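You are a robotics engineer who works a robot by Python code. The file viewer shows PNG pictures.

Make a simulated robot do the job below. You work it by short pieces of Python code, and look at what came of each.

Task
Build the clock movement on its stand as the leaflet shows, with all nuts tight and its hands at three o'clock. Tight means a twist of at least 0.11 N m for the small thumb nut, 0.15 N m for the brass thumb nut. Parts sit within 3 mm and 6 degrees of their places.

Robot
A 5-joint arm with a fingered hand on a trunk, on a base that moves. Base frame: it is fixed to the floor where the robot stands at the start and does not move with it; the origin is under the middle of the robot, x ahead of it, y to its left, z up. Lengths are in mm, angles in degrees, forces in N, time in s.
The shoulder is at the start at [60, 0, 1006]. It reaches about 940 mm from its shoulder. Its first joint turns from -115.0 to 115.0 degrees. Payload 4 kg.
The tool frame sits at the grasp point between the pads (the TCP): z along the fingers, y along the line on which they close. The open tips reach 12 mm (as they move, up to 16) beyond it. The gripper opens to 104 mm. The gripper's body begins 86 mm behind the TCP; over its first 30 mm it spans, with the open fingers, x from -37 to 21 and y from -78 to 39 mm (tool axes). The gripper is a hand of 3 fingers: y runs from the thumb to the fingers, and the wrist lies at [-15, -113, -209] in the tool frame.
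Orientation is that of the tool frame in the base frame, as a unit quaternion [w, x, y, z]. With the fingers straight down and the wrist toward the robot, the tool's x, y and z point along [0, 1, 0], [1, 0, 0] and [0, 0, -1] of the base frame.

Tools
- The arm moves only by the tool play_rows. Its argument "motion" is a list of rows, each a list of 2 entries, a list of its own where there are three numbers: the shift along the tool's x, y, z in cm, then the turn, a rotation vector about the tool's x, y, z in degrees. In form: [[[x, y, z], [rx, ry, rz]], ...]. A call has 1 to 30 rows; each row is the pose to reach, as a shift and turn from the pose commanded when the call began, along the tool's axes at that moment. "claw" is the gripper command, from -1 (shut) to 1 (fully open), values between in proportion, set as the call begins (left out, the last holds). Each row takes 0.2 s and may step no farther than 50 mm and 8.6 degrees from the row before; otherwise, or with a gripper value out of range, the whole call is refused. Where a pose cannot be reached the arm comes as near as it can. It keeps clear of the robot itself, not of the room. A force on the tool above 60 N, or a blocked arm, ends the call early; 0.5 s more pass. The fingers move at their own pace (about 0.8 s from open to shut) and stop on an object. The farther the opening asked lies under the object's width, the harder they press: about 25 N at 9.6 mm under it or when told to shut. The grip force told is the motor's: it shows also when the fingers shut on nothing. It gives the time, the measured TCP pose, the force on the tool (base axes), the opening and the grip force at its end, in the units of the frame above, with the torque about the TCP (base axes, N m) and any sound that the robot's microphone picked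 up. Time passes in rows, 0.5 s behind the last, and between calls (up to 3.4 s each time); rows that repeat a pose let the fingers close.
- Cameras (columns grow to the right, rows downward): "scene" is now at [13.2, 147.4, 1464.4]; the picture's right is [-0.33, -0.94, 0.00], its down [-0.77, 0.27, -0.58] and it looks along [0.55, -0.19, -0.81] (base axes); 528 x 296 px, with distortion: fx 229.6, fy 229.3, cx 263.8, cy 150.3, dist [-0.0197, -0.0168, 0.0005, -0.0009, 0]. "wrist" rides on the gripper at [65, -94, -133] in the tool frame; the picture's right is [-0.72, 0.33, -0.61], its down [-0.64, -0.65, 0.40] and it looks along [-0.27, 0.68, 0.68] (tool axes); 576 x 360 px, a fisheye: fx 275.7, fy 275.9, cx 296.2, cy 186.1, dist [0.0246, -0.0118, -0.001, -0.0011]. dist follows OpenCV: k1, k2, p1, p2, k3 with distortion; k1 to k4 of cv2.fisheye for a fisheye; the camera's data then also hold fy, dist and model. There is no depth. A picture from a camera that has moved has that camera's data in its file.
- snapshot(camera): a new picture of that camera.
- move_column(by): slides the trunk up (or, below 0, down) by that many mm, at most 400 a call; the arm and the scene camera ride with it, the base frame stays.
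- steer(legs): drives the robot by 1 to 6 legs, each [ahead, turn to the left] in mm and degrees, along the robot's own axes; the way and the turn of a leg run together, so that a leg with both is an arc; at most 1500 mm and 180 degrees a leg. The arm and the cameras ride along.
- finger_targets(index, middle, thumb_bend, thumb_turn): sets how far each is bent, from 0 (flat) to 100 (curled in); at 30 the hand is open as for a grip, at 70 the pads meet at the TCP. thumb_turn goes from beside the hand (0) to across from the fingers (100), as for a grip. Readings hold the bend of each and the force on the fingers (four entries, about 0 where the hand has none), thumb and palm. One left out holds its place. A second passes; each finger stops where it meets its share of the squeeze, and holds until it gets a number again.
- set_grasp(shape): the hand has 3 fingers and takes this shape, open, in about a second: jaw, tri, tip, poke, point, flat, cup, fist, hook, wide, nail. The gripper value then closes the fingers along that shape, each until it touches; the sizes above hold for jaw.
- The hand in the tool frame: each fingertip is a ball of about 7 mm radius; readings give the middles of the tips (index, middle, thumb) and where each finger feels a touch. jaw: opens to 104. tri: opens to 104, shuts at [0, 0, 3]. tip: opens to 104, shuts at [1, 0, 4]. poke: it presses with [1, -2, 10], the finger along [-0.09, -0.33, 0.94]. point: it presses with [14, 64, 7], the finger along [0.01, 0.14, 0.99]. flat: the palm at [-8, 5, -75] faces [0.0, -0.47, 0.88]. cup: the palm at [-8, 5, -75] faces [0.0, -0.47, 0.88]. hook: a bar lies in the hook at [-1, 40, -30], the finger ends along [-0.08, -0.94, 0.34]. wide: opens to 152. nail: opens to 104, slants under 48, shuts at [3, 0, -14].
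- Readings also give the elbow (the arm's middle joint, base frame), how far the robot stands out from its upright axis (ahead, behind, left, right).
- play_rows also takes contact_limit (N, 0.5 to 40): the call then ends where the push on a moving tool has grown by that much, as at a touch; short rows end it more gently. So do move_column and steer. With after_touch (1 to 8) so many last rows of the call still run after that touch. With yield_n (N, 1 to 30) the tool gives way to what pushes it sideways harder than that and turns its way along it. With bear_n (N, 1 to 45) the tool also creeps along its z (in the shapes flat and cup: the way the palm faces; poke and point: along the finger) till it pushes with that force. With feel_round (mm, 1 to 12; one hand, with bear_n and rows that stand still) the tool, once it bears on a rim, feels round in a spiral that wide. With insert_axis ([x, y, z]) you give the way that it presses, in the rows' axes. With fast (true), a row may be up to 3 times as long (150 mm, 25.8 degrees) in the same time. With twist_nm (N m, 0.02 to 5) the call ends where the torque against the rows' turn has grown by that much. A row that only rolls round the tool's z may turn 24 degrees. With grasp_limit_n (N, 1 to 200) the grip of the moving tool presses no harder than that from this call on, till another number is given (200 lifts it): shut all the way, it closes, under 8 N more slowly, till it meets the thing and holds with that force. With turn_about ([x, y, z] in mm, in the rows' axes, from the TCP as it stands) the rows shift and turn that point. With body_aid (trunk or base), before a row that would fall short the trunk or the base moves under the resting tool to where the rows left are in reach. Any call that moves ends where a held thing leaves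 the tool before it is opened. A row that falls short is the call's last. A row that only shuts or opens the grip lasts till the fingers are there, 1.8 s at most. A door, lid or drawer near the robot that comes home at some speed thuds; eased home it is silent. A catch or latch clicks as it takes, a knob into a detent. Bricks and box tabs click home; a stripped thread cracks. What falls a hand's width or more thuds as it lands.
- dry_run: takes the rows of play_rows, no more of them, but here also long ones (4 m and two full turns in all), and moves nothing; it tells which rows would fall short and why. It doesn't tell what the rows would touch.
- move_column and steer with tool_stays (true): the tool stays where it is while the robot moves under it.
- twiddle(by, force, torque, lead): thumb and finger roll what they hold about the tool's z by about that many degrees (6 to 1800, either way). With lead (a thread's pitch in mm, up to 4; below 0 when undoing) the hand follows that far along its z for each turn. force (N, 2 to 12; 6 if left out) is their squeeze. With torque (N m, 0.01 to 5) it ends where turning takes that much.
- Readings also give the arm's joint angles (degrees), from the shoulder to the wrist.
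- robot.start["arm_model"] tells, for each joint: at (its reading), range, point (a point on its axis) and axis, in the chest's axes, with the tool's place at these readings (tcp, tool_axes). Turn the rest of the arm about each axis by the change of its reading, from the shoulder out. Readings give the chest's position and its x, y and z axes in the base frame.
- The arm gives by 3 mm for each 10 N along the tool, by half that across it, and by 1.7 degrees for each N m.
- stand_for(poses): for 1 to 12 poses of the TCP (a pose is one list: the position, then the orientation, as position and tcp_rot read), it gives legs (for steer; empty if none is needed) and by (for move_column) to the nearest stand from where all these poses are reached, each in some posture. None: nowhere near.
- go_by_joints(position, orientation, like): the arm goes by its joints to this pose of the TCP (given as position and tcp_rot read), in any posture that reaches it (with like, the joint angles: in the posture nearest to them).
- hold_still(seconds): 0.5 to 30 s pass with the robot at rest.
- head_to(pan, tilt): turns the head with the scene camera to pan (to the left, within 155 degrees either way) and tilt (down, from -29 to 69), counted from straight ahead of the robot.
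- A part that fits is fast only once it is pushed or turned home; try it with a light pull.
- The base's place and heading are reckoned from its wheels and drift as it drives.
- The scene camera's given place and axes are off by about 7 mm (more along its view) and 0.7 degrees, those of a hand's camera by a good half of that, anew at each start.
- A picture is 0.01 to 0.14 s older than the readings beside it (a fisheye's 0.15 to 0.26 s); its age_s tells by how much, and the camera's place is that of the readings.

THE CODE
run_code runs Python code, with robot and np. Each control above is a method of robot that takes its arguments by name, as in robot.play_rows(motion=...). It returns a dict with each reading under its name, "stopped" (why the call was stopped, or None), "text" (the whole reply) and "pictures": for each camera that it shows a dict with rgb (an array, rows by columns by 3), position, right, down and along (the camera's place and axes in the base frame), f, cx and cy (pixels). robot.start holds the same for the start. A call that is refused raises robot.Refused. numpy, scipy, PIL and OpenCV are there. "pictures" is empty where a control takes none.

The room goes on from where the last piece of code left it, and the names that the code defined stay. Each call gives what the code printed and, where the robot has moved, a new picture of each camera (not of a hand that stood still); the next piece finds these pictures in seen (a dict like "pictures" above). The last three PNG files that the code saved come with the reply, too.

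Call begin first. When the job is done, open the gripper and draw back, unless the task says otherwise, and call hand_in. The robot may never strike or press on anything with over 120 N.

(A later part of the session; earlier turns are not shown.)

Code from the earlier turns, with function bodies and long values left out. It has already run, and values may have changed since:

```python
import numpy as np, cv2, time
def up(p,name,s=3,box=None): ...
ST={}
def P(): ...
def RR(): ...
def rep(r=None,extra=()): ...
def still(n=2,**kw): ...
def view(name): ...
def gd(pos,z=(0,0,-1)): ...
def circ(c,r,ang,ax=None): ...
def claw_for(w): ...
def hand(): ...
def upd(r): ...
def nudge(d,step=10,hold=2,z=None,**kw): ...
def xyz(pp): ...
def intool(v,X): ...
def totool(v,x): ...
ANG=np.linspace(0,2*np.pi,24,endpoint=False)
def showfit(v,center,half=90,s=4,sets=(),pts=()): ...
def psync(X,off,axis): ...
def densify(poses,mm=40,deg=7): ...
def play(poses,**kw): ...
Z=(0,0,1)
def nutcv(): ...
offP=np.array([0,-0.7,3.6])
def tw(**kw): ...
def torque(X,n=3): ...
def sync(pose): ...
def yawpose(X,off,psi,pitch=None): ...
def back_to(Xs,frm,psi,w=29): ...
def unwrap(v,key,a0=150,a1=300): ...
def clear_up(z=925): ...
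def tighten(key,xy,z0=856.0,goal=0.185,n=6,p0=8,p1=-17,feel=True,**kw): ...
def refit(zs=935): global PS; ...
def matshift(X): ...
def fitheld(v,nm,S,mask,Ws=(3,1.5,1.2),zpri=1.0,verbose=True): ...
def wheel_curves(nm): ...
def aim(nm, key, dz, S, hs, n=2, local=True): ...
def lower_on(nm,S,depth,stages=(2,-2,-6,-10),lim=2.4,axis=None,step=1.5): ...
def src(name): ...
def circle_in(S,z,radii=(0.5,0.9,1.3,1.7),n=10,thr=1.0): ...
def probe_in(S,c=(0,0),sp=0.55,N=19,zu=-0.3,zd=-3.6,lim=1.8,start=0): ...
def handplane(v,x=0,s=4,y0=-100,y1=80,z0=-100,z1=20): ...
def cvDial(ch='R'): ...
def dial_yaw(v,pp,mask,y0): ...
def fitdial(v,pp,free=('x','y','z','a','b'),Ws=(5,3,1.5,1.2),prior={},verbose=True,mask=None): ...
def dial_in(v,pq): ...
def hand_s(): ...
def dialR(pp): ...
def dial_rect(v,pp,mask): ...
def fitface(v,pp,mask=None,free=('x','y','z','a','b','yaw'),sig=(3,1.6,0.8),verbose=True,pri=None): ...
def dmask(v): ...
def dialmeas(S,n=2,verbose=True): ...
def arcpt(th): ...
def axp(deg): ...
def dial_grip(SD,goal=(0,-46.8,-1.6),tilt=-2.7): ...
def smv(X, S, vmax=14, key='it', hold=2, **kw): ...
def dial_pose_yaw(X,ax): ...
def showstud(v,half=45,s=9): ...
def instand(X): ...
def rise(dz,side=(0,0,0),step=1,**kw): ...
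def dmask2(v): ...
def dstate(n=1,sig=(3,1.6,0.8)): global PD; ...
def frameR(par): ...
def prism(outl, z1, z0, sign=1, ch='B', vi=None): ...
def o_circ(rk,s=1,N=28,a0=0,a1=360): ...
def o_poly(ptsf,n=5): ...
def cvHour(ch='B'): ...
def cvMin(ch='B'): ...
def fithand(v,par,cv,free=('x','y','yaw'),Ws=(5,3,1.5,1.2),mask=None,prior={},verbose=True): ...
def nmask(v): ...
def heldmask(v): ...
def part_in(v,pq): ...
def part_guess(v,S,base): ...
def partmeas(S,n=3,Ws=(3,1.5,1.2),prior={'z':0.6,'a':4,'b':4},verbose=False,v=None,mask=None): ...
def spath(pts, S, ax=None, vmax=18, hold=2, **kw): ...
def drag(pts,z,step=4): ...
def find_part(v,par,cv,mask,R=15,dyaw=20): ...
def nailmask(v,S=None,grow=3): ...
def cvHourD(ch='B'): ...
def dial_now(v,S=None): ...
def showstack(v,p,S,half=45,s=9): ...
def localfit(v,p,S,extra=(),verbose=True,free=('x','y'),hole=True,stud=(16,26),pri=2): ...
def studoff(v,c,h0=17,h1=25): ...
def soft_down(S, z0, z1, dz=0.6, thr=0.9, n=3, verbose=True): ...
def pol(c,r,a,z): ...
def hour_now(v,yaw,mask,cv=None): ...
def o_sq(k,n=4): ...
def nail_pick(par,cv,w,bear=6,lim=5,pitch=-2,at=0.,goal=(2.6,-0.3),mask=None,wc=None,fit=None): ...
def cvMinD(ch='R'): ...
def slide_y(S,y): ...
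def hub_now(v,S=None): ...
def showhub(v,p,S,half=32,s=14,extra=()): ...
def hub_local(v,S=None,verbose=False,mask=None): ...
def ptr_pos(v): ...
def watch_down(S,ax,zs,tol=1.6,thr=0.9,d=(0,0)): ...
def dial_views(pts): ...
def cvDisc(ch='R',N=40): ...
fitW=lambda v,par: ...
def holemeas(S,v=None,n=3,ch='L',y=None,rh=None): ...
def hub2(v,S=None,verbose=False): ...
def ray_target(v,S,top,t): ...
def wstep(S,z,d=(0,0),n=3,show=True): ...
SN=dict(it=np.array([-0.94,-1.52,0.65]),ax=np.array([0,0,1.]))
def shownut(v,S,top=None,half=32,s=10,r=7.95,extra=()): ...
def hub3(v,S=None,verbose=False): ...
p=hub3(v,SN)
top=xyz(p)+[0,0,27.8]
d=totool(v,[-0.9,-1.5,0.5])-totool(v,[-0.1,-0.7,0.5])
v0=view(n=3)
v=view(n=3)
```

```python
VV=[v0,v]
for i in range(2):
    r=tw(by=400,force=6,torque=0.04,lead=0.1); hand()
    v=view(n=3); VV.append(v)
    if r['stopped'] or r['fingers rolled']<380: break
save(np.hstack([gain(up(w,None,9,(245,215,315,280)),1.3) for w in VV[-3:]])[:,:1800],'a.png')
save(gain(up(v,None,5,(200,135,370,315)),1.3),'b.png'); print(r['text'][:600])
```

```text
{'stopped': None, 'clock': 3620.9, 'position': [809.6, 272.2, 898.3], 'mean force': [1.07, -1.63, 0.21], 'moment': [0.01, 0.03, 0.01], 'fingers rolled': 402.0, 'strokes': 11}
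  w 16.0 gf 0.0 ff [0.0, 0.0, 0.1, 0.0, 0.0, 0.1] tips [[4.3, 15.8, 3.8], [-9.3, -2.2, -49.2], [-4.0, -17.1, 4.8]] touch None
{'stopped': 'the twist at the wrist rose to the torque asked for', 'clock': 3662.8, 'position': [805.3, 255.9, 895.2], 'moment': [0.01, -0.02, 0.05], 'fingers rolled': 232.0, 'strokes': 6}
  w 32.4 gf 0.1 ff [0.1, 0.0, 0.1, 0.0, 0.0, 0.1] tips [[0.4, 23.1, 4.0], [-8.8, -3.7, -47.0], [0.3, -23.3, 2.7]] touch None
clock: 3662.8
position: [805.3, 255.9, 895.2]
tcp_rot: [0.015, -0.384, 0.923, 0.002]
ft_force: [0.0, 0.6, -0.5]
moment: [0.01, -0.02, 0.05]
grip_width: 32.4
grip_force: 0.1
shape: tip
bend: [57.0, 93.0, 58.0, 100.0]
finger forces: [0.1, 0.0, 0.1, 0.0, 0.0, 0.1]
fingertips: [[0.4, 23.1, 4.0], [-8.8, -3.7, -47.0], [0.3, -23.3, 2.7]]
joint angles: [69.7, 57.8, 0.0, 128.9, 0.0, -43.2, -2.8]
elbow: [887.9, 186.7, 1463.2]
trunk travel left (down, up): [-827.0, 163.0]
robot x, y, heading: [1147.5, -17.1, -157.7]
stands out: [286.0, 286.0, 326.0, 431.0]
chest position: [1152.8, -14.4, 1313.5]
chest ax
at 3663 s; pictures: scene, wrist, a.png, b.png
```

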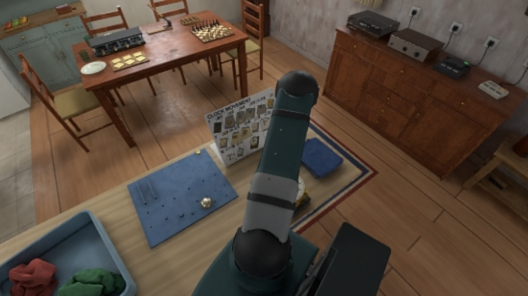

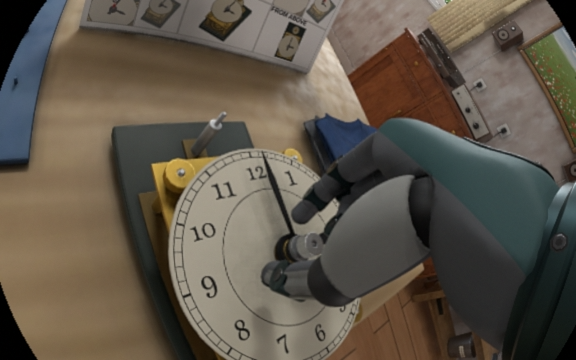

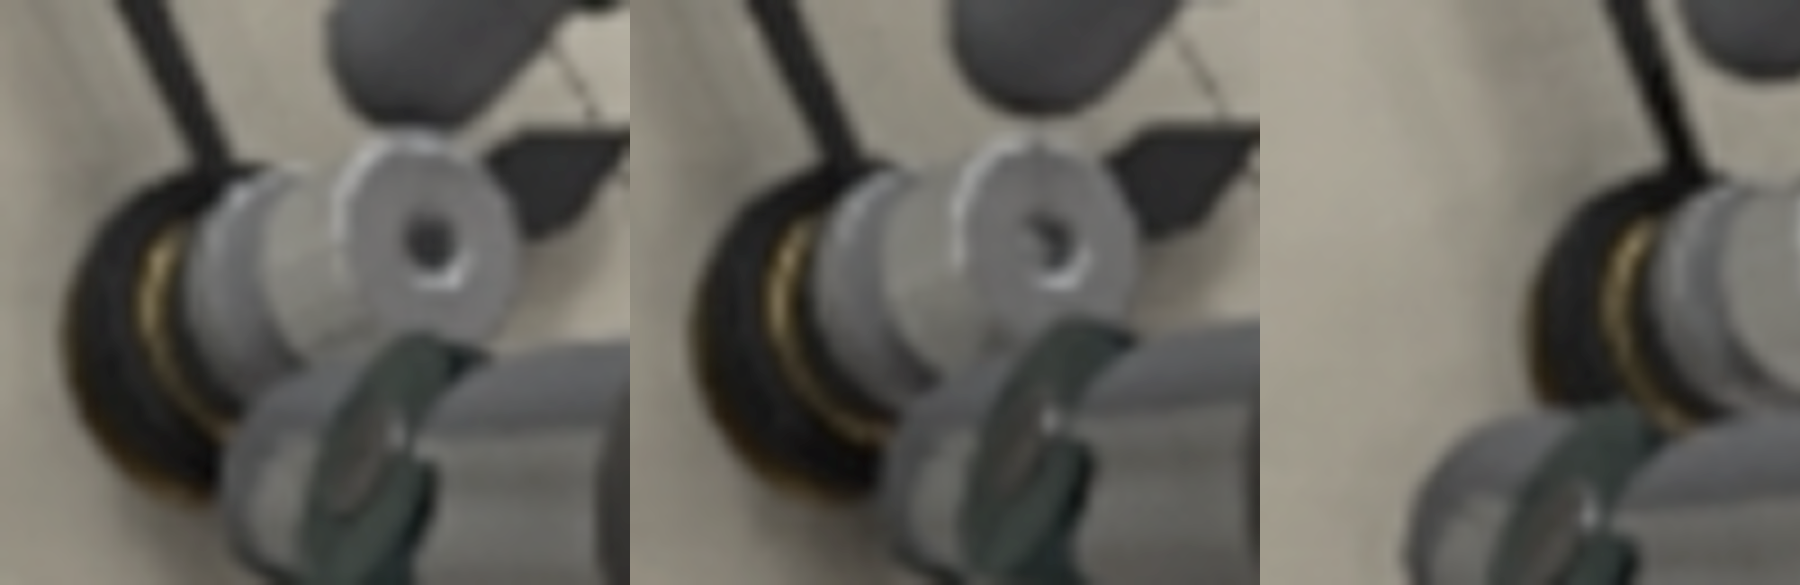

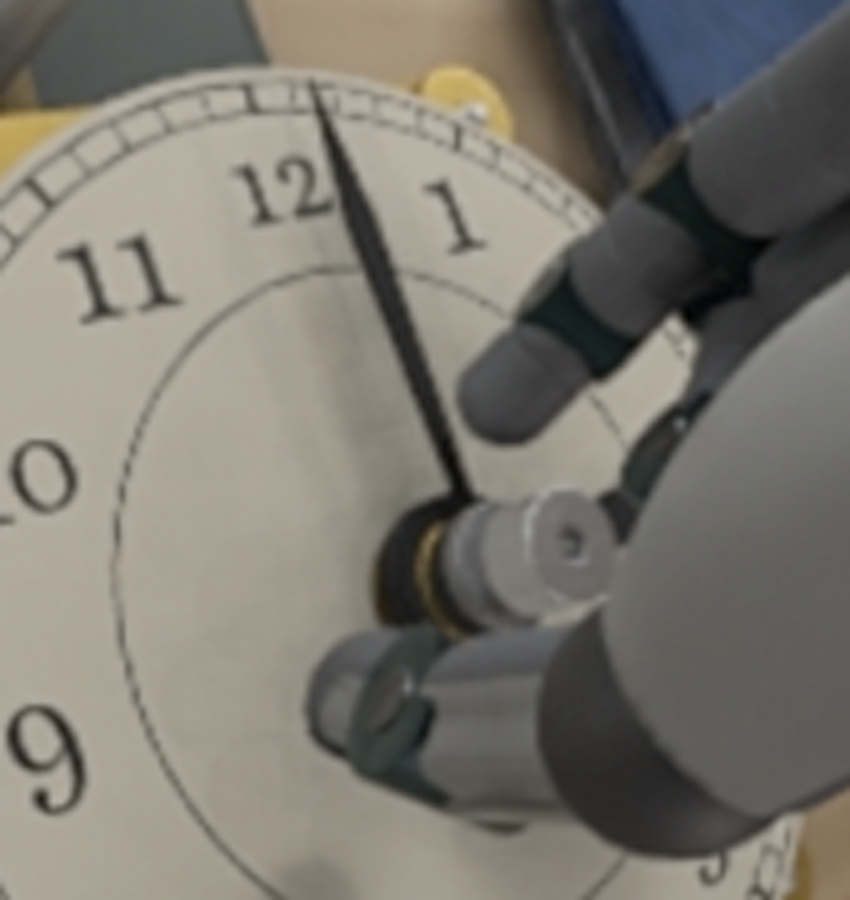

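```python
print(r['text'][600:1500])
ST['cmd']=(P(),RR()); v=view(n=3); p=hub3(v); print(xyz(p),p['yaw'])
gd(P()+[0,0,12]); gd(P()+[0,0,15]); hand(); print(P())
v=view(n=3); p=hub3(v); print(xyz(p),p['yaw']); save(gain(up(v,None,4,(130,100,400,360)),1.3),'a.png')
```

```text
es: [[-0.9238, -0.3828, 0.0001], [0.3828, -0.9238, 0.0001], [0.0001, 0.0002, 1.0]]
head pan, tilt: [-54.9, 50.1]
fingers rolled: 232.0
strokes: 6
stopped: the twist at the wrist rose to the torque asked for
[810.45 272.2  868.32] 188.57869468999922
  w 32.4 gf 0.2 ff [0.1, 0.0, 0.0, 0.0, 0.0, 0.0] tips [[0.4, 23.1, 4.0], [-8.8, -3.7, -47.0], [0.3, -23.3, 2.7]] touch None
[806.6 255.9 923.1]
[811.15 272.92 869.98] 188.44933198955172
at 3664 s; pictures: scene, wrist, a.png
```

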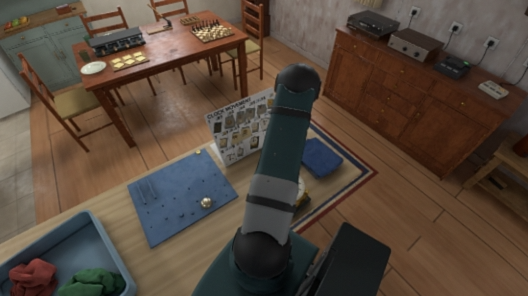

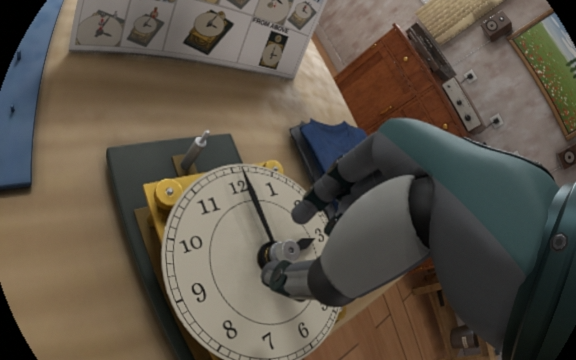

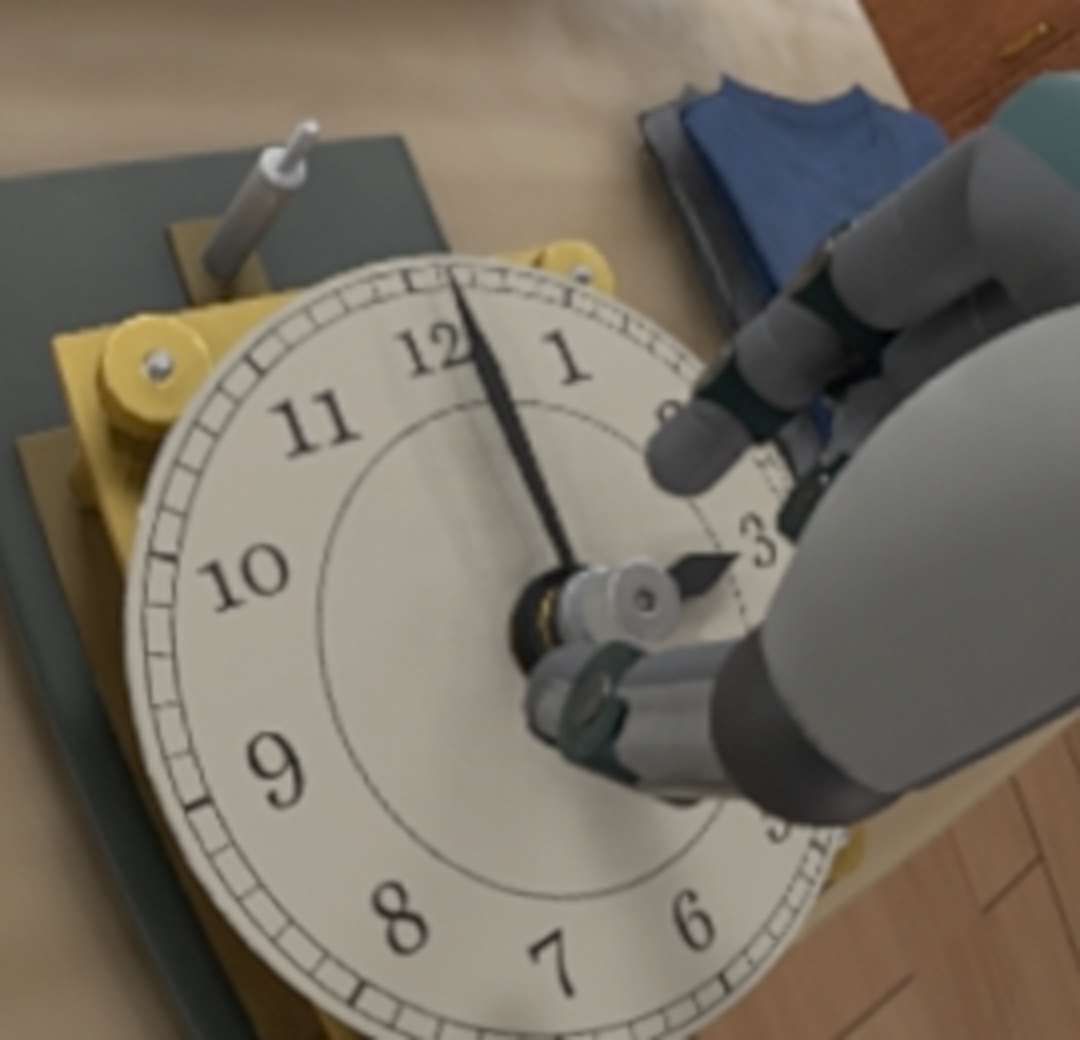

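```python
NX=np.array([810.7,272.6,892.3]); offS=np.array([0,1.2,3.7])
psync(NX+[0,0,34],offS,Z); upd(robot.set_grasp(shape='tri')); still(9,claw=claw_for(24)); hand()
ps=densify([ST['cmd'],yawpose(NX+[0,0,20],offS,8)],mm=10,deg=4); play(ps); sync(ps[-1]); still(3)
v=view(n=3); p=hub3(v); print(xyz(p)); top=xyz(p)+[0,0,28.2]
print('nut in tool',intool(v,top-[0,0,4.3]),'expected',ST['cmd'][1].T@(NX-ST['cmd'][0])); print(ST['joint angles'])
save(showfit(v,top,50,9,[],[(circ(top,8,ANG),(255,0,0))]),'a.png')
```

```text
w 25.5 gf 0.1 ff [0.0, 0.0, 0.0, 0.0, 0.0, 0.1] tips [[7.8, 19.0, 4.3], [-9.3, 18.9, 4.5], [-0.6, -19.8, 3.1]] touch None
[810.84 272.7  868.58]
nut in tool [ 2.34  0.6  23.25] expected [ 2.47  0.75 23.54]
[70.9, 54.7, 0.0, 130.7, 0.0, -44.3, -11.3]
at 3672 s; pictures: scene, wrist, a.png
```

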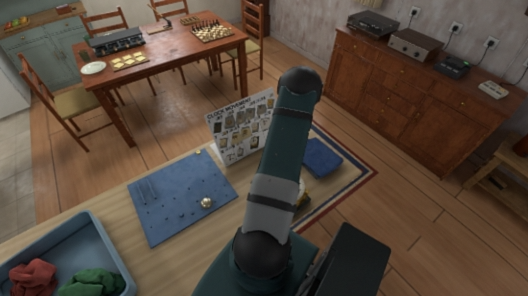

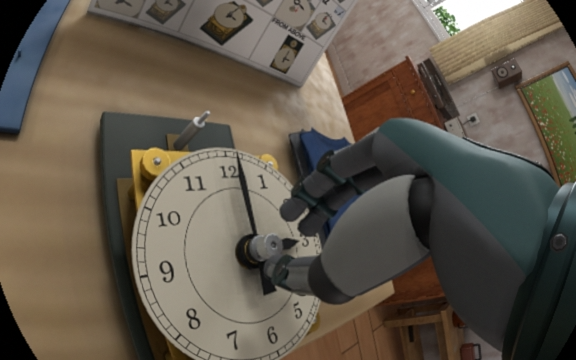

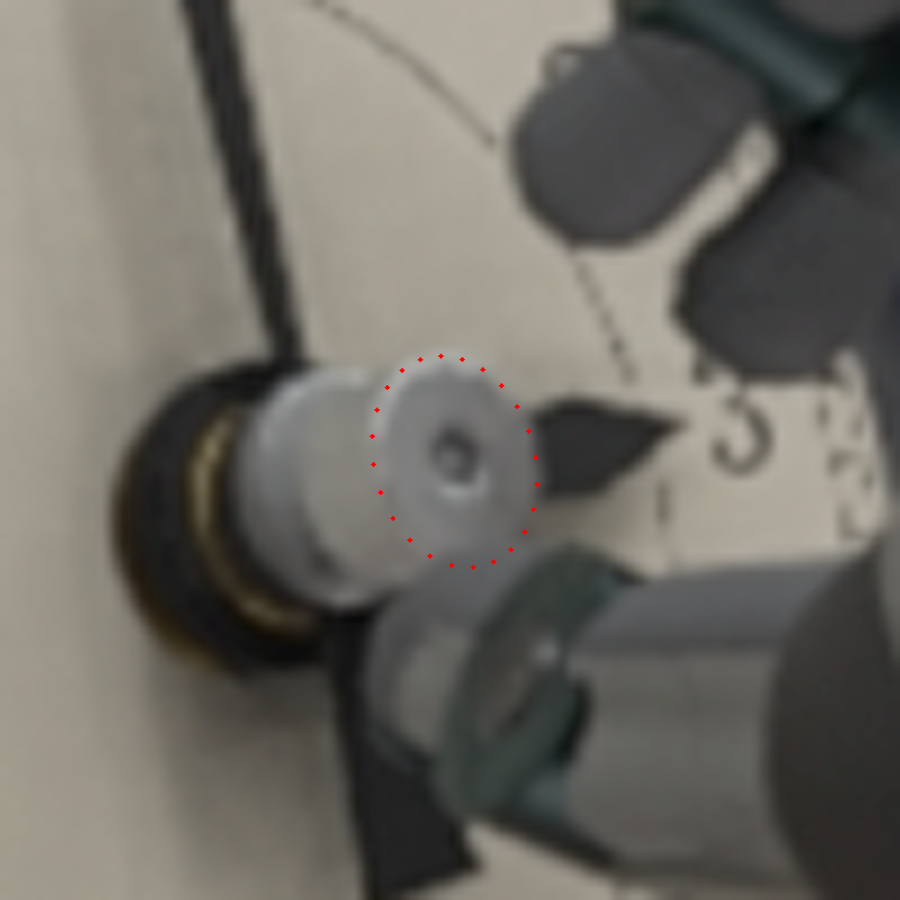

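```python
def stroke2(Xs,Tmax,p0=8,p1=-16,dp=3,w=24,back=None,off=offS,k=0.3,fx=0.7,first=6,ty=-7.5,nav=4):
    Xs=np.array(Xs,float); X=Xs.copy(); hist=[0.]; log=[]
    def servo(F):
        ex=ST['cmd'][1][:,0].copy(); ex[2]=0; s=np.clip((X-Xs)@ex+np.clip(k*(F@ex-fx),-1,1),-2.,2.); X[:]=Xs+ex*s; return F@ex
    if back is not None:
        still(3,claw=claw_for(w)); ps=densify([yawpose(Xs+[0,0,1.2],off,p) for p in np.linspace(back,p0,5)]+[yawpose(Xs,off,p0)]*2); r=play(ps,contact_limit=4)
        if r['stopped']: rep(); return None
    still(5,claw=-1,grasp_limit_n=200,contact_limit=8)
    for i in range(8):
        T,F=torque(Xs,1)
        if np.linalg.norm(F)>9 or F[2]>5: still(2,claw=claw_for(w+1)); print('let go',F); return 0,p0,X
        if ST['grip_force']>23: break
    servo(F); print('grip',ST['grip_force'],'T',T.round(3),F.round(1),'tcp z',P()[2],np.array(ST['fingertips']).ravel(),ST['finger forces'],ST.get('touch'))
    psi=p0; step=first
    while psi-step>=p1:
        ps=[yawpose(X,off,p) for p in np.linspace(psi,psi-step,int(np.ceil(step/3))+1)[1:]]; psi-=step
        r=play(ps+ps[-1:],contact_limit=6); T,F=torque(Xs,1); t=np.array(ST['fingertips'])
        chk=lambda: np.linalg.norm(F)>9 or F[2]>4.5 or abs(t[2,0])>4.5 or abs(t[1,1]-t[0,1])>6 or t[2,1]>ty
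        bad=r['stopped'] or chk()
        if not bad:
            n=nav if T[2]>0.6*Tmax or hist[-1]>0.6*Tmax else 1; T2,F=torque(Xs,n); T=(T+n*T2)/(n+1)
        f=servo(F); hist.append(T[2]); t=np.array(ST['fingertips']); step=dp if T[2]<0.75*Tmax else dp*0.6
        log.append('%.0f:%.3f(%.1f,%.1f)'%(psi,T[2],f,F[2]))
        if bad or chk(): log.append('BAD '+str(t.ravel())+str(F.round(1))); break
        if T[2]>Tmax: break
    print('  ',' '.join(log)); print('  tips',np.array(ST['fingertips']).ravel(),ST['finger forces']); still(3,claw=claw_for(w)); return max(hist),psi,X
offS[0]=-0.4
r=play([yawpose(NX+[0,0,dz],offS,8) for dz in(15,11,7,4,2,1,0,0,0)],contact_limit=2.5); print(r['stopped']); hand()
T0,F0=torque(NX,6); print('baseline',T0,F0)
v=view(n=3); p=hub3(v); top=xyz(p)+[0,0,28.2]; print('nut in tool',intool(v,top-[0,0,4.3])); im0=showfit(v,top,50,8,[],[(circ(top,8,ANG),(255,0,0))]); save(im0,'a.png')
```

```text
None
  w 25.5 gf 0.1 ff [0.0, 0.0, 0.0, 0.0, 0.0, 0.0] tips [[7.8, 19.0, 4.3], [-9.3, 18.9, 4.5], [-0.6, -19.8, 3.1]] touch None
baseline [ 0.   -0.01  0.  ] [-0.01  0.04 -0.01]
nut in tool [-0.38  1.63  3.82]
at 3677 s; pictures: scene, wrist, a.png
```

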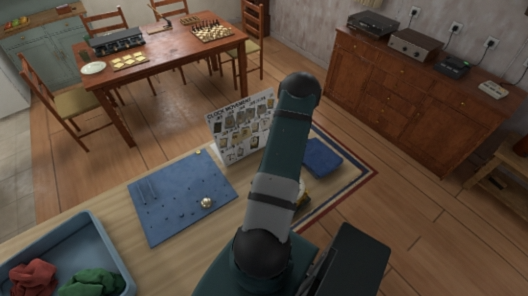

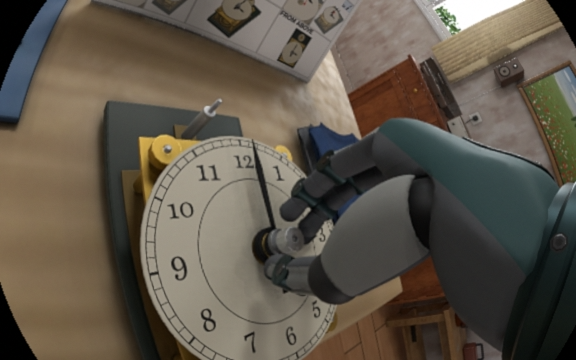

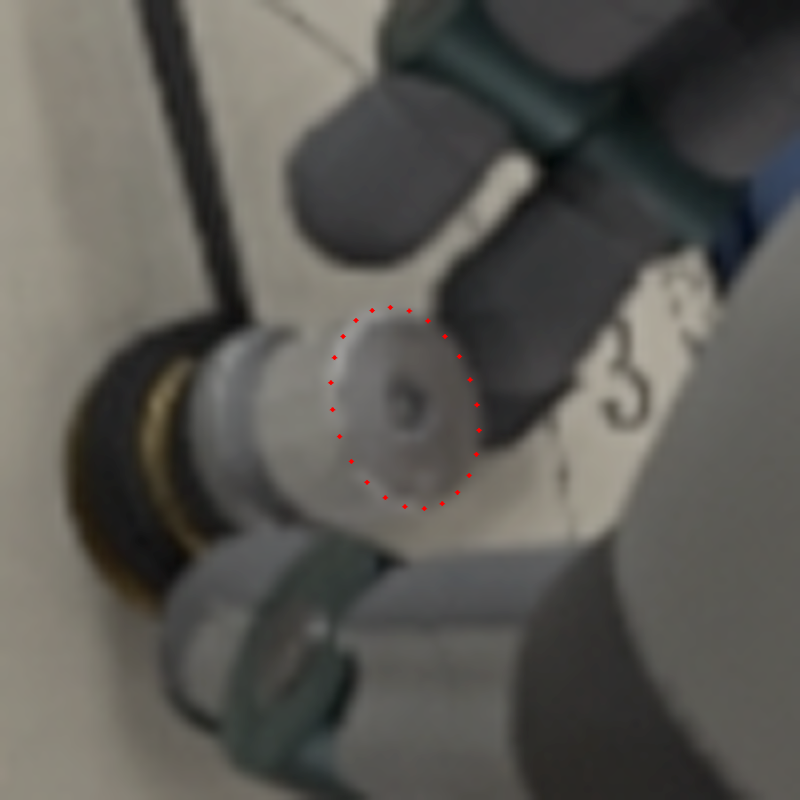

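```python
res=stroke2(NX,0.135,p0=8,p1=-17); print(res)
v=view(n=3); p=hub3(v); print(xyz(p),p['yaw']); save(gain(up(v,None,4,(130,100,400,360)),1.3),'a.png')
```

```text
grip 24.2 T [-0.01  0.01  0.04] [-0.5 -1.4  0.3] tcp z 894.9 [  7.2   7.9   2.7  -9.5   9.9   4.2   0.4 -10.8   1.9] [12.3, 14.8, 0.0, 0.0, 18.7, 0.0] [[4.2, 5.7, 3.7], [-6.9, 7.1, 3.4], [-0.1, -6.2, 2.1]]
   2:0.007(2.7,0.0) -1:-0.012(0.2,0.6) -4:-0.052(-4.2,-0.0) BAD [11.8  8.   2.6 -9.7  6.3  1.8  2.9 -7.4  1.5][ 6.8 -1.7 -0. ]
  tips [11.8  8.   2.6 -9.7  6.3  1.8  2.9 -7.4  1.5] [21.7, 36.5, 0.0, 0.0, 20.5, 0.0]
(np.float64(0.006742000000000212), -4, array([810.97, 272.82, 892.3 ]))
[808.36 272.96 868.52] 188.45007749229515
at 3688 s; pictures: scene, wrist, a.png
```

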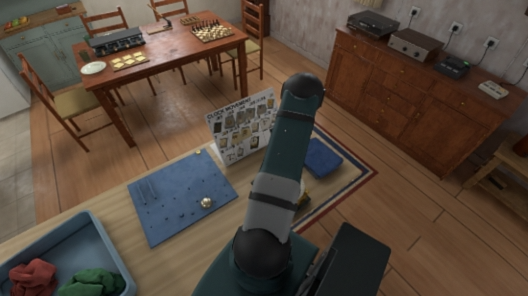

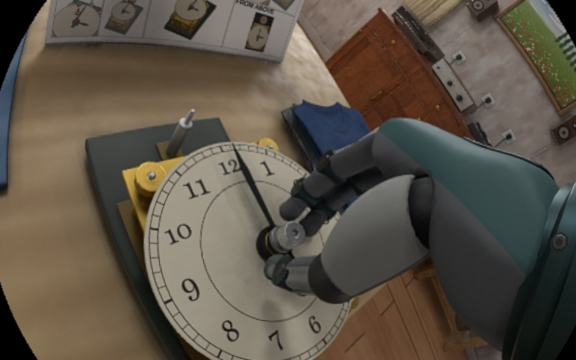

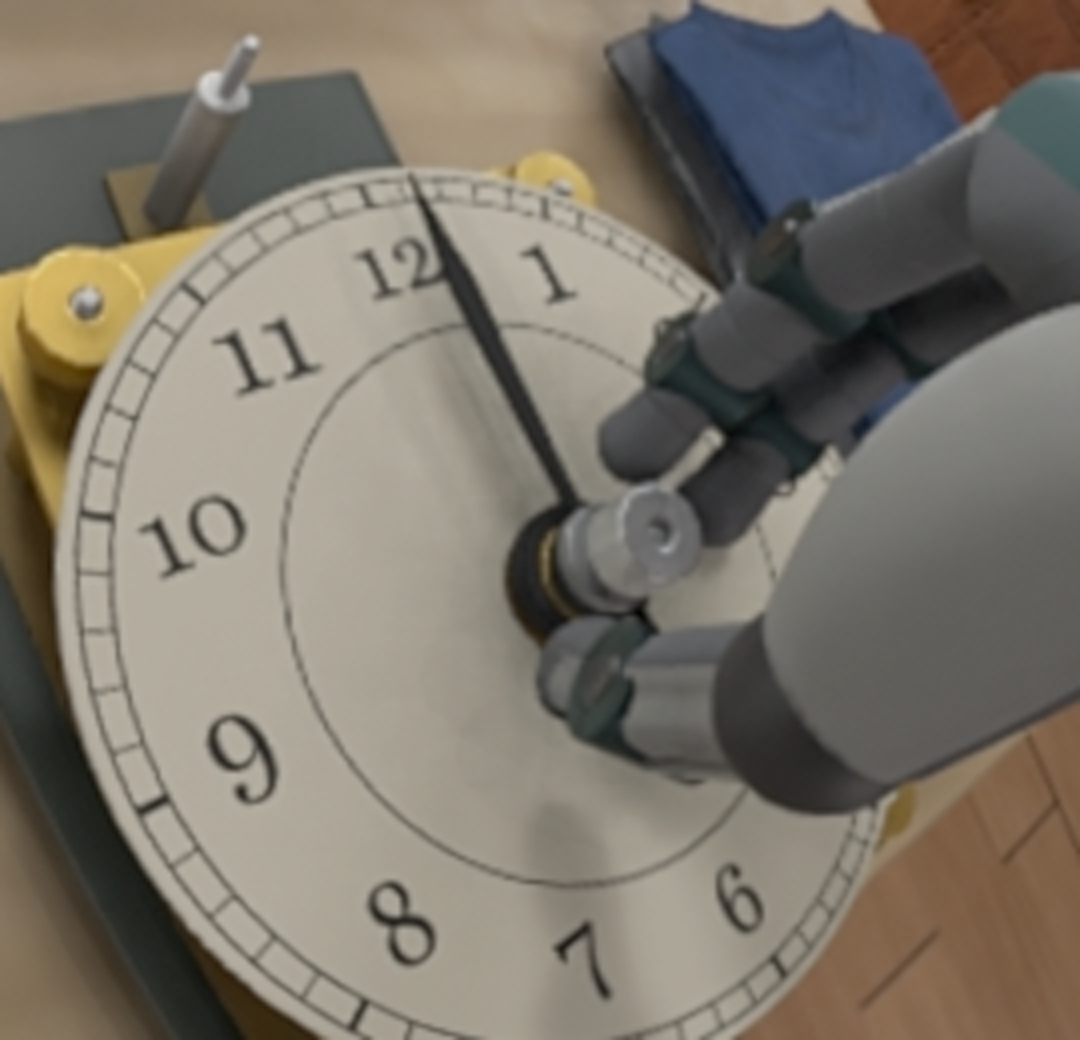

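```python
play(densify([ST['cmd'],yawpose(NX+[0,0,8],offS,-4),yawpose(NX+[0,0,35],offS,0)],mm=6,deg=4)+[yawpose(NX+[0,0,35],offS,0)]*3)
v=view(n=3); p=hub3(v); print(xyz(p),p['yaw']); hand(); print(ST['bend'])
def ftg(**kw):
    r=upd(robot.finger_targets(**kw)); print(kw,'bend',ST['bend'],'w',ST['grip_width'],'gf',ST['grip_force'],'ff',ST['finger forces'],'tips',ST['fingertips']); return r
src('ft')
ftg(index=50); ftg(middle=62,thumb_bend=62); ftg(middle=66,thumb_bend=66); v=view(n=1); save(gain(up(v,None,4,(130,100,400,360)),1.3),'a.png')
```

```text
[811.01 272.25 868.72] 188.476965281405
  w 24.9 gf 0.1 ff [0.1, 0.0, 0.0, 0.0, 0.0, 0.0] tips [[8.7, 18.9, 4.3], [-8.6, 19.9, 4.5], [0.6, -20.0, 2.8]] touch None
[60.0, 61.0, 60.0, 100.0]
# none ft
{'index': 50} bend [50.0, 61.0, 60.0, 100.0] w 37.9 gf 0.2 ff [0.1, 0.0, 0.1, 0.1, 0.1, 0.0] tips [[5.8, 32.3, 4.2], [-8.6, 19.9, 4.5], [0.6, -20.0, 2.8]]
{'middle': 62, 'thumb_bend': 62} bend [50.0, 62.0, 61.0, 100.0] w 36.5 gf 0.0 ff [0.0, 0.0, 0.0, 0.1, 0.0, 0.0] tips [[5.8, 32.3, 4.2], [-11.9, 17.2, 4.0], [-0.5, -19.1, 3.3]]
{'middle': 66, 'thumb_bend': 66} bend [50.0, 66.0, 65.0, 100.0] w 32.2 gf 0.1 ff [0.0, 0.0, 0.0, 0.1, 0.0, 0.1] tips [[5.8, 32.3, 4.2], [-11.3, 11.1, 3.7], [-0.2, -14.4, 2.8]]
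at 3693 s; pictures: scene, wrist, a.png
```

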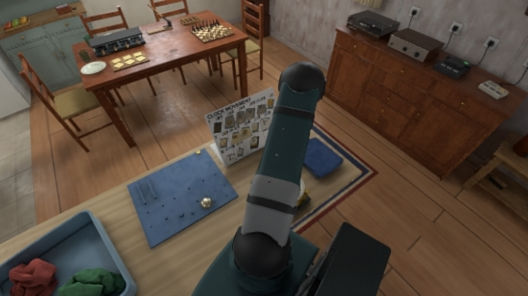

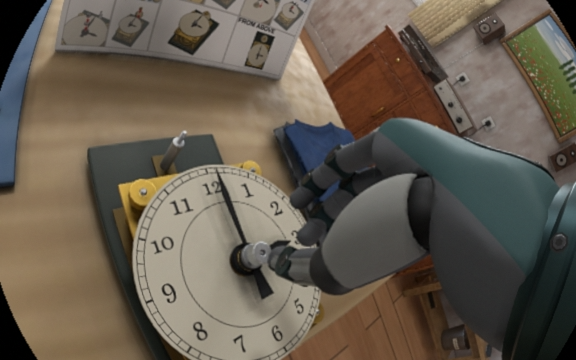

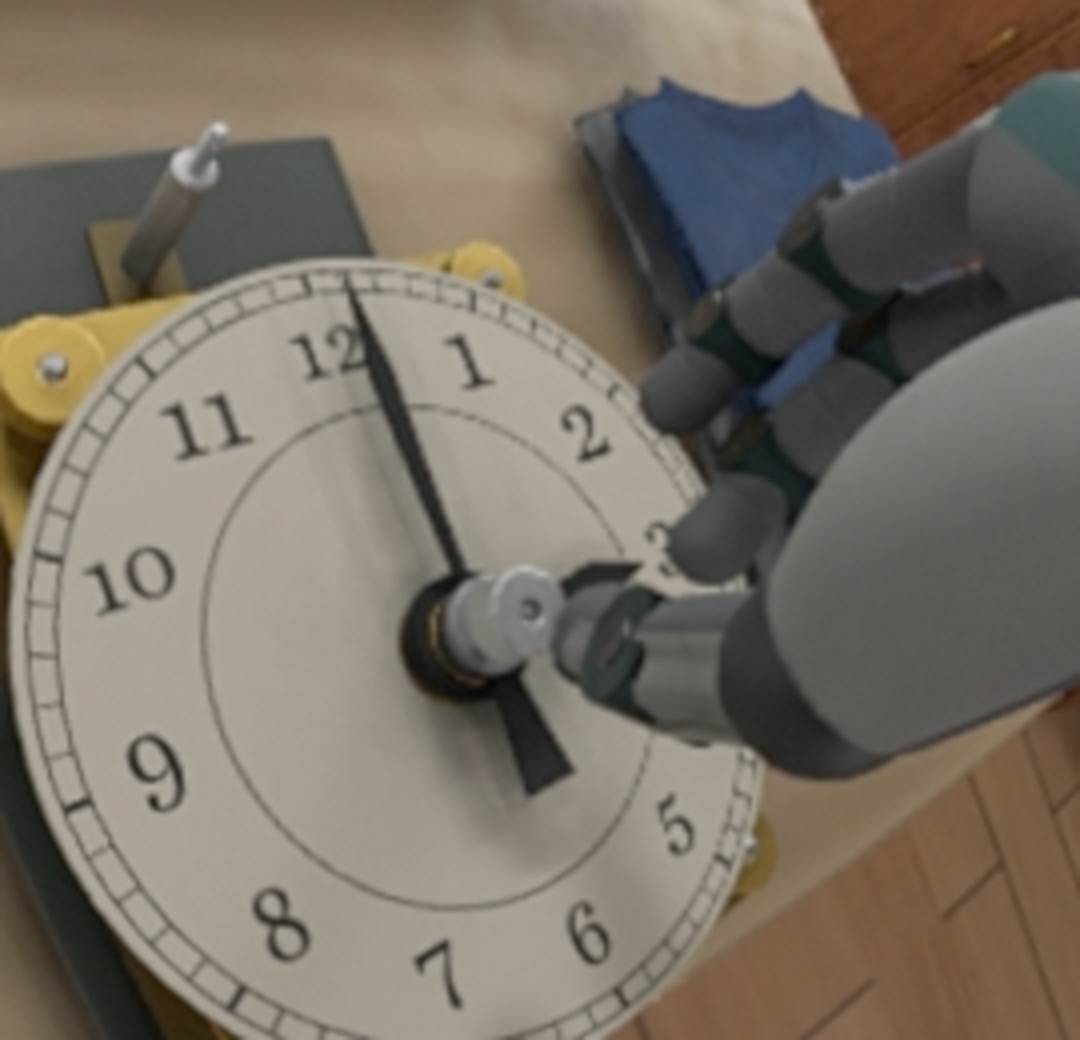

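```python
ftg(middle=52,index=64,thumb_bend=64)
for t in (95,90,85,80): ftg(thumb_turn=t)
ftg(index=68,thumb_bend=68); ftg(thumb_turn=90); ftg(index=60,thumb_bend=60)
```

```text
{'middle': 52, 'index': 64, 'thumb_bend': 64} bend [64.0, 52.0, 63.0, 100.0] w 16.5 gf 0.0 ff [0.0, 0.0, 0.1, 0.0, 0.1, 0.0] tips [[5.2, 15.0, 4.0], [-11.4, 30.3, 4.2], [0.0, -15.8, 2.9]]
{'thumb_turn': 95} bend [64.0, 52.0, 65.0, 98.0] w 16.8 gf 0.1 ff [0.0, 0.1, 0.0, 0.0, 0.1, 0.1] tips [[5.2, 15.0, 4.0], [-10.9, 31.1, 4.0], [6.2, -16.9, 4.5]]
{'thumb_turn': 90} bend [64.0, 52.0, 65.0, 94.0] w 18.7 gf 0.1 ff [0.1, 0.1, 0.1, 0.0, 0.0, 0.0] tips [[5.2, 15.0, 4.0], [-10.9, 31.1, 4.0], [13.2, -18.3, 4.5]]
{'thumb_turn': 85} bend [64.0, 52.0, 64.0, 90.0] w 20.7 gf 0.1 ff [0.0, 0.0, 0.1, 0.0, 0.1, 0.0] tips [[5.2, 15.0, 4.0], [-10.9, 31.1, 4.0], [19.6, -18.2, 3.3]]
{'thumb_turn': 80} bend [64.0, 52.0, 64.0, 84.0] w 23.8 gf 0.0 ff [0.0, 0.0, 0.0, 0.0, 0.1, 0.0] tips [[5.2, 15.0, 4.0], [-10.9, 31.1, 4.0], [26.4, -17.9, 1.6]]
{'index': 68, 'thumb_bend': 68} bend [68.0, 52.0, 67.0, 85.0] w 14.8 gf 0.0 ff [0.1, 0.0, 0.0, 0.1, 0.0, 0.1] tips [[6.2, 10.2, 4.1], [-10.9, 31.1, 4.0], [24.9, -13.2, 2.7]]
{'thumb_turn': 90} bend [68.0, 52.0, 68.0, 95.0] w 7.3 gf 0.1 ff [0.0, 0.0, 0.0, 0.0, 0.0, 0.0] tips [[6.2, 10.2, 4.1], [-10.9, 31.1, 4.0], [11.6, -12.1, 3.9]]
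{'index': 60, 'thumb_bend': 60} bend [60.0, 52.0, 61.0, 94.0] w 28.7 gf 0.1 ff [0.0, 0.0, 0.0, 0.0, 0.0, 0.1] tips [[5.3, 20.0, 4.6], [-10.9, 31.1, 4.0], [12.9, -23.5, 4.9]]
at 3700 s; pictures: scene, wrist
```

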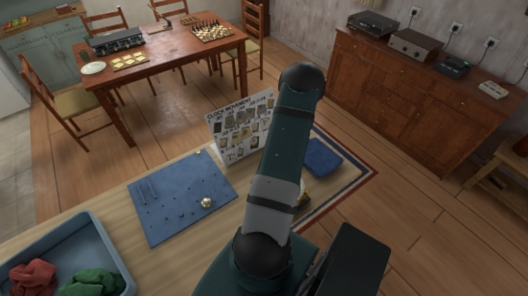

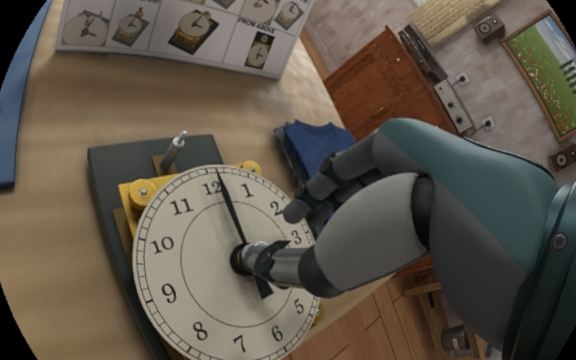

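```python
ftg(thumb_turn=89,index=61,thumb_bend=61)
offO=np.array([9.5,-1.0,4.2])
ps=densify([ST['cmd'],yawpose(NX+[0,0,20],offO,3)],mm=8,deg=4); play(ps); sync(ps[-1]); still(3)
v=view(n=3); p=hub3(v); top=xyz(p)+[0,0,28.2]; e=top-[0,0,4.3]-totool(v,offO); print('err at +20',e)
r=play([yawpose(NX+[0,0,dz],offO,3) for dz in(15,11,7,4,2,1,0,0,0)],contact_limit=2.5); print(r['stopped']); hand()
v=view(n=3); p=hub3(v); top=xyz(p)+[0,0,28.2]; print('nut in tool',intool(v,top-[0,0,4.3])); im0=showfit(v,top,50,8,[],[(circ(top,8,ANG),(255,0,0))]); save(im0,'a.png')
```

```text
{'thumb_turn': 89, 'index': 61, 'thumb_bend': 61} bend [61.0, 52.0, 61.0, 93.0] w 26.6 gf 0.1 ff [0.1, 0.0, 0.1, 0.1, 0.0, 0.1] tips [[6.2, 18.6, 4.3], [-10.9, 31.1, 4.0], [13.8, -21.7, 4.6]]
err at +20 [ -0.37  -0.29 -20.06]
None
  w 26.6 gf 0.0 ff [0.0, 0.1, 0.0, 0.1, 0.0, 0.0] tips [[6.2, 18.6, 4.3], [-10.9, 31.1, 4.0], [13.8, -21.7, 4.6]] touch None
nut in tool [ 9.78 -0.91  4.34]
at 3706 s; pictures: scene, wrist, a.png
```

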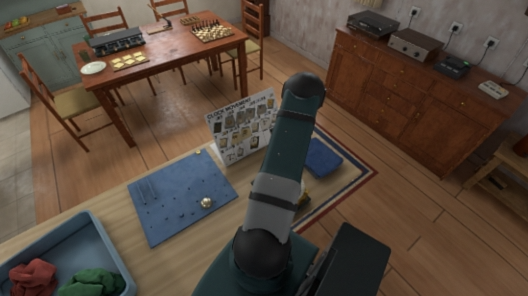

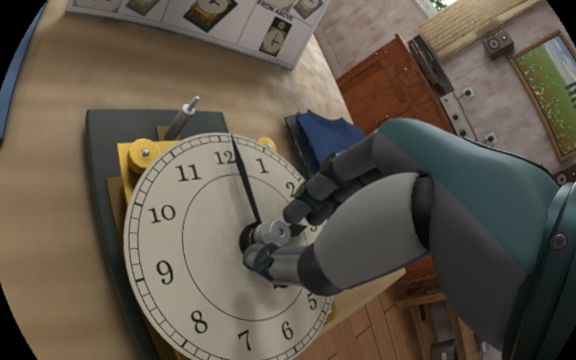

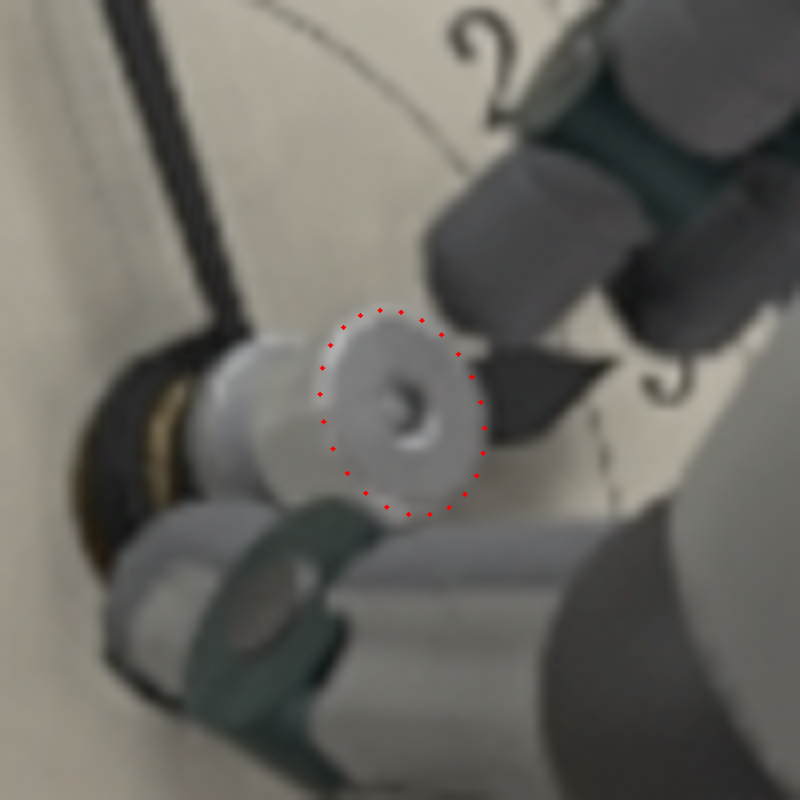

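```python
def rd(n=3,X=None):
    X=NX if X is None else X
    T,F=torque(X,n); t=np.array(ST['fingertips']); Ft=ST['cmd'][1].T@F
    print('   Tz %.3f'%T[2],'Ftool',Ft.round(1),'ff',[ST['finger forces'][i] for i in (0,1,4)],'gf',ST['grip_force'],'I',t[0],'Th',t[2],'touch',ST.get('touch')); return T[2],Ft,t
for a,b in ((66,66),(67.5,67.3)):
    upd(robot.finger_targets(index=a,thumb_bend=b)); print(a,b); T,Ft,t=rd()
    if np.linalg.norm(Ft)>7: break
v=view(n=2); save(showfit(v,top,50,8,[],[]),'a.png')
```

```text
66 66
   Tz -0.014 Ftool [-0.5  0.3 -0.5] ff [3.0, 0.0, 1.5] gf 2.2 I [ 6.1 11.7  4.4] Th [ 19.  -13.5   2.7] touch [[8.3, 5.9, 4.6], None, [14.9, -8.1, 3.7]]
67.5 67.3
   Tz -0.019 Ftool [-0.7  1.5  0.1] ff [4.2, 0.0, 0.9] gf 2.6 I [ 6.9 10.2  3.8] Th [ 14.6 -16.2   3.6] touch [[8.6, 5.9, 3.9], None, [13.0, -9.2, 3.3]]
at 3711 s; pictures: scene, wrist, a.png
```

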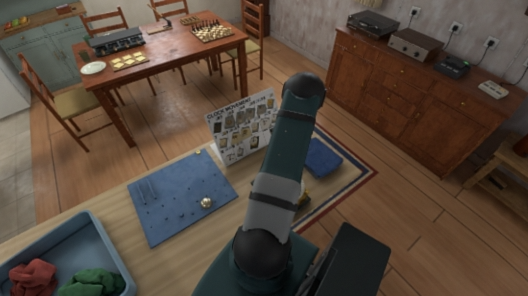

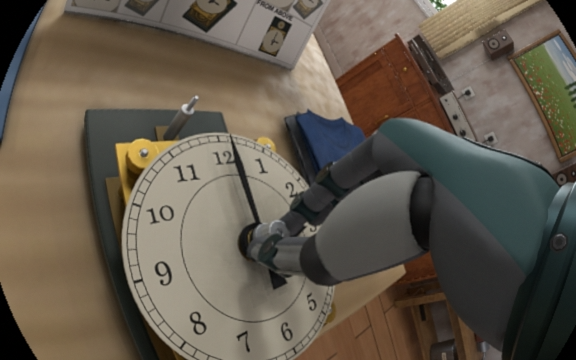

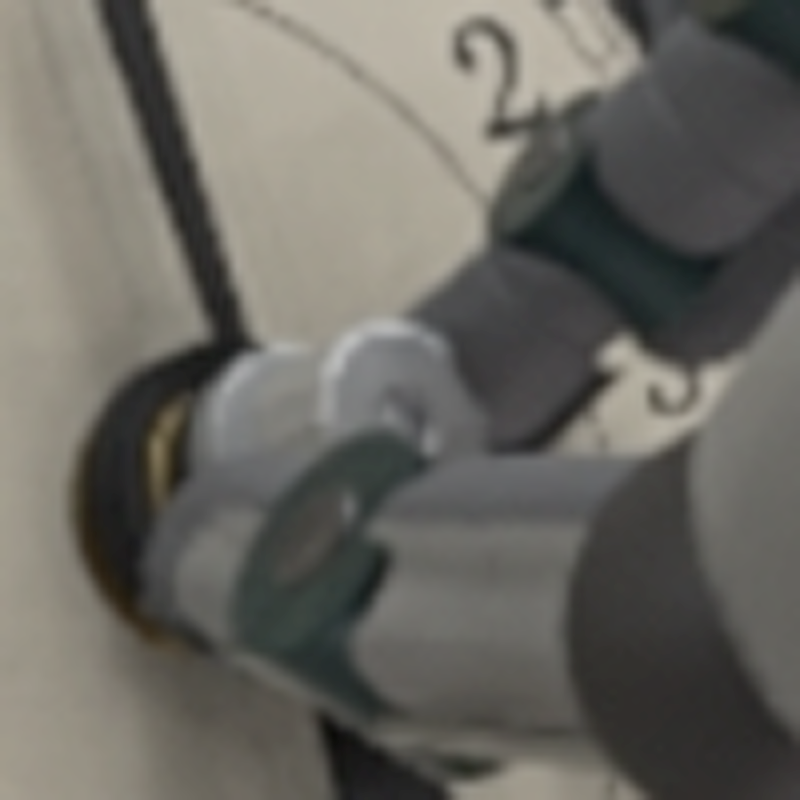

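```python
for a,b in ((70,70),(73,73),(77,77)):
    upd(robot.finger_targets(index=a,thumb_bend=b,thumb_turn=89)); print(a,b); T,Ft,t=rd()
    if np.linalg.norm(Ft)>7 or t[2,0]-t[0,0]>16: break
v=view(n=2); save(showfit(v,top,50,8,[],[]),'a.png')
```

```text
70 70
   Tz 0.040 Ftool [-3.5 -4.2 -1.9] ff [8.5, 0.0, 11.1] gf 10.2 I [ 3.3 12.2  6.1] Th [17.9 -9.5  2.8] touch [[6.8, 8.8, 5.0], None, [16.0, -3.7, 3.5]]
73 73
   Tz 0.034 Ftool [-1.5 -6.1 -0. ] ff [6.4, 0.0, 12.1] gf 9.4 I [ 9.5 14.2  5.8] Th [17.9 -8.5  2. ] touch [[8.5, 9.2, 5.9], None, [15.2, -3.2, 1.8]]
77 77
   Tz 0.046 Ftool [2.6 3.8 1.2] ff [5.2, 0.0, 0.0] gf 2.8 I [2.9 7.2 3. ] Th [18.6 13.5 -6.1] touch [[6.2, 3.1, 2.7], None, None]
at 3719 s; pictures: scene, wrist, a.png
```

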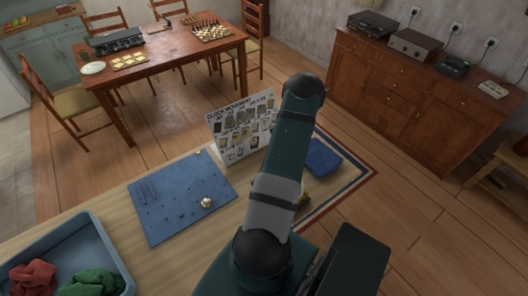

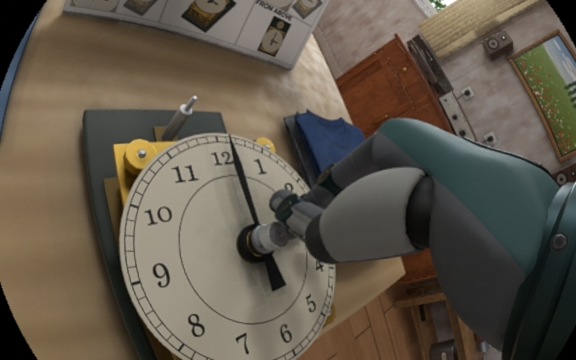

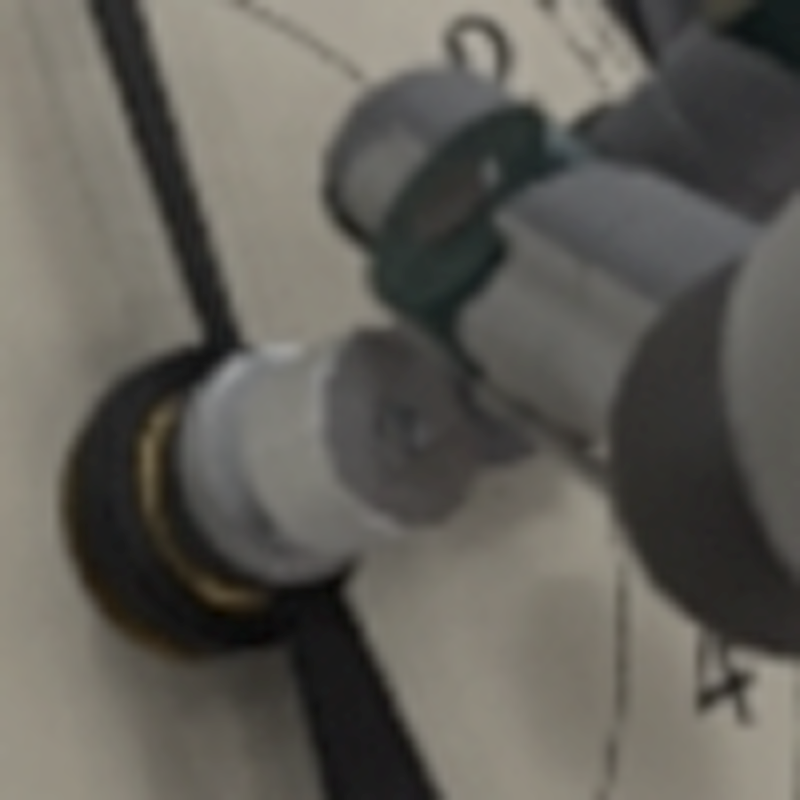

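```python
upd(robot.finger_targets(index=60)); hand()
r=play([yawpose(NX+[0,0,dz],offO,3) for dz in(3,7,12,20,28,35,35,35)],contact_limit=4); print(r['stopped'])
upd(robot.set_grasp(shape='tip')); still(6,claw=claw_for(26)); hand()
psync(NX+[0,0,35],offP,Z); still(3)
v=view(n=3); p=hub3(v); print(xyz(p),p['yaw']); save(gain(up(v,None,4,(130,100,400,360)),1.3),'a.png')
```

```text
w 4.4 gf 0.0 ff [0.0, 0.1, 0.0, 0.0, 0.0, 0.0] tips [[5.5, 20.2, 3.8], [-10.9, 31.1, 4.0], [18.6, 13.5, -6.1]] touch None
None
  w 27.1 gf 0.0 ff [0.0, 0.0, 0.1, 0.0, 0.0, 0.0] tips [[0.5, 19.8, 3.8], [-8.9, -3.7, -47.2], [-0.6, -20.8, 3.4]] touch None
[810.95 272.87 867.99] 188.48595380479796
at 3727 s; pictures: scene, wrist, a.png
```

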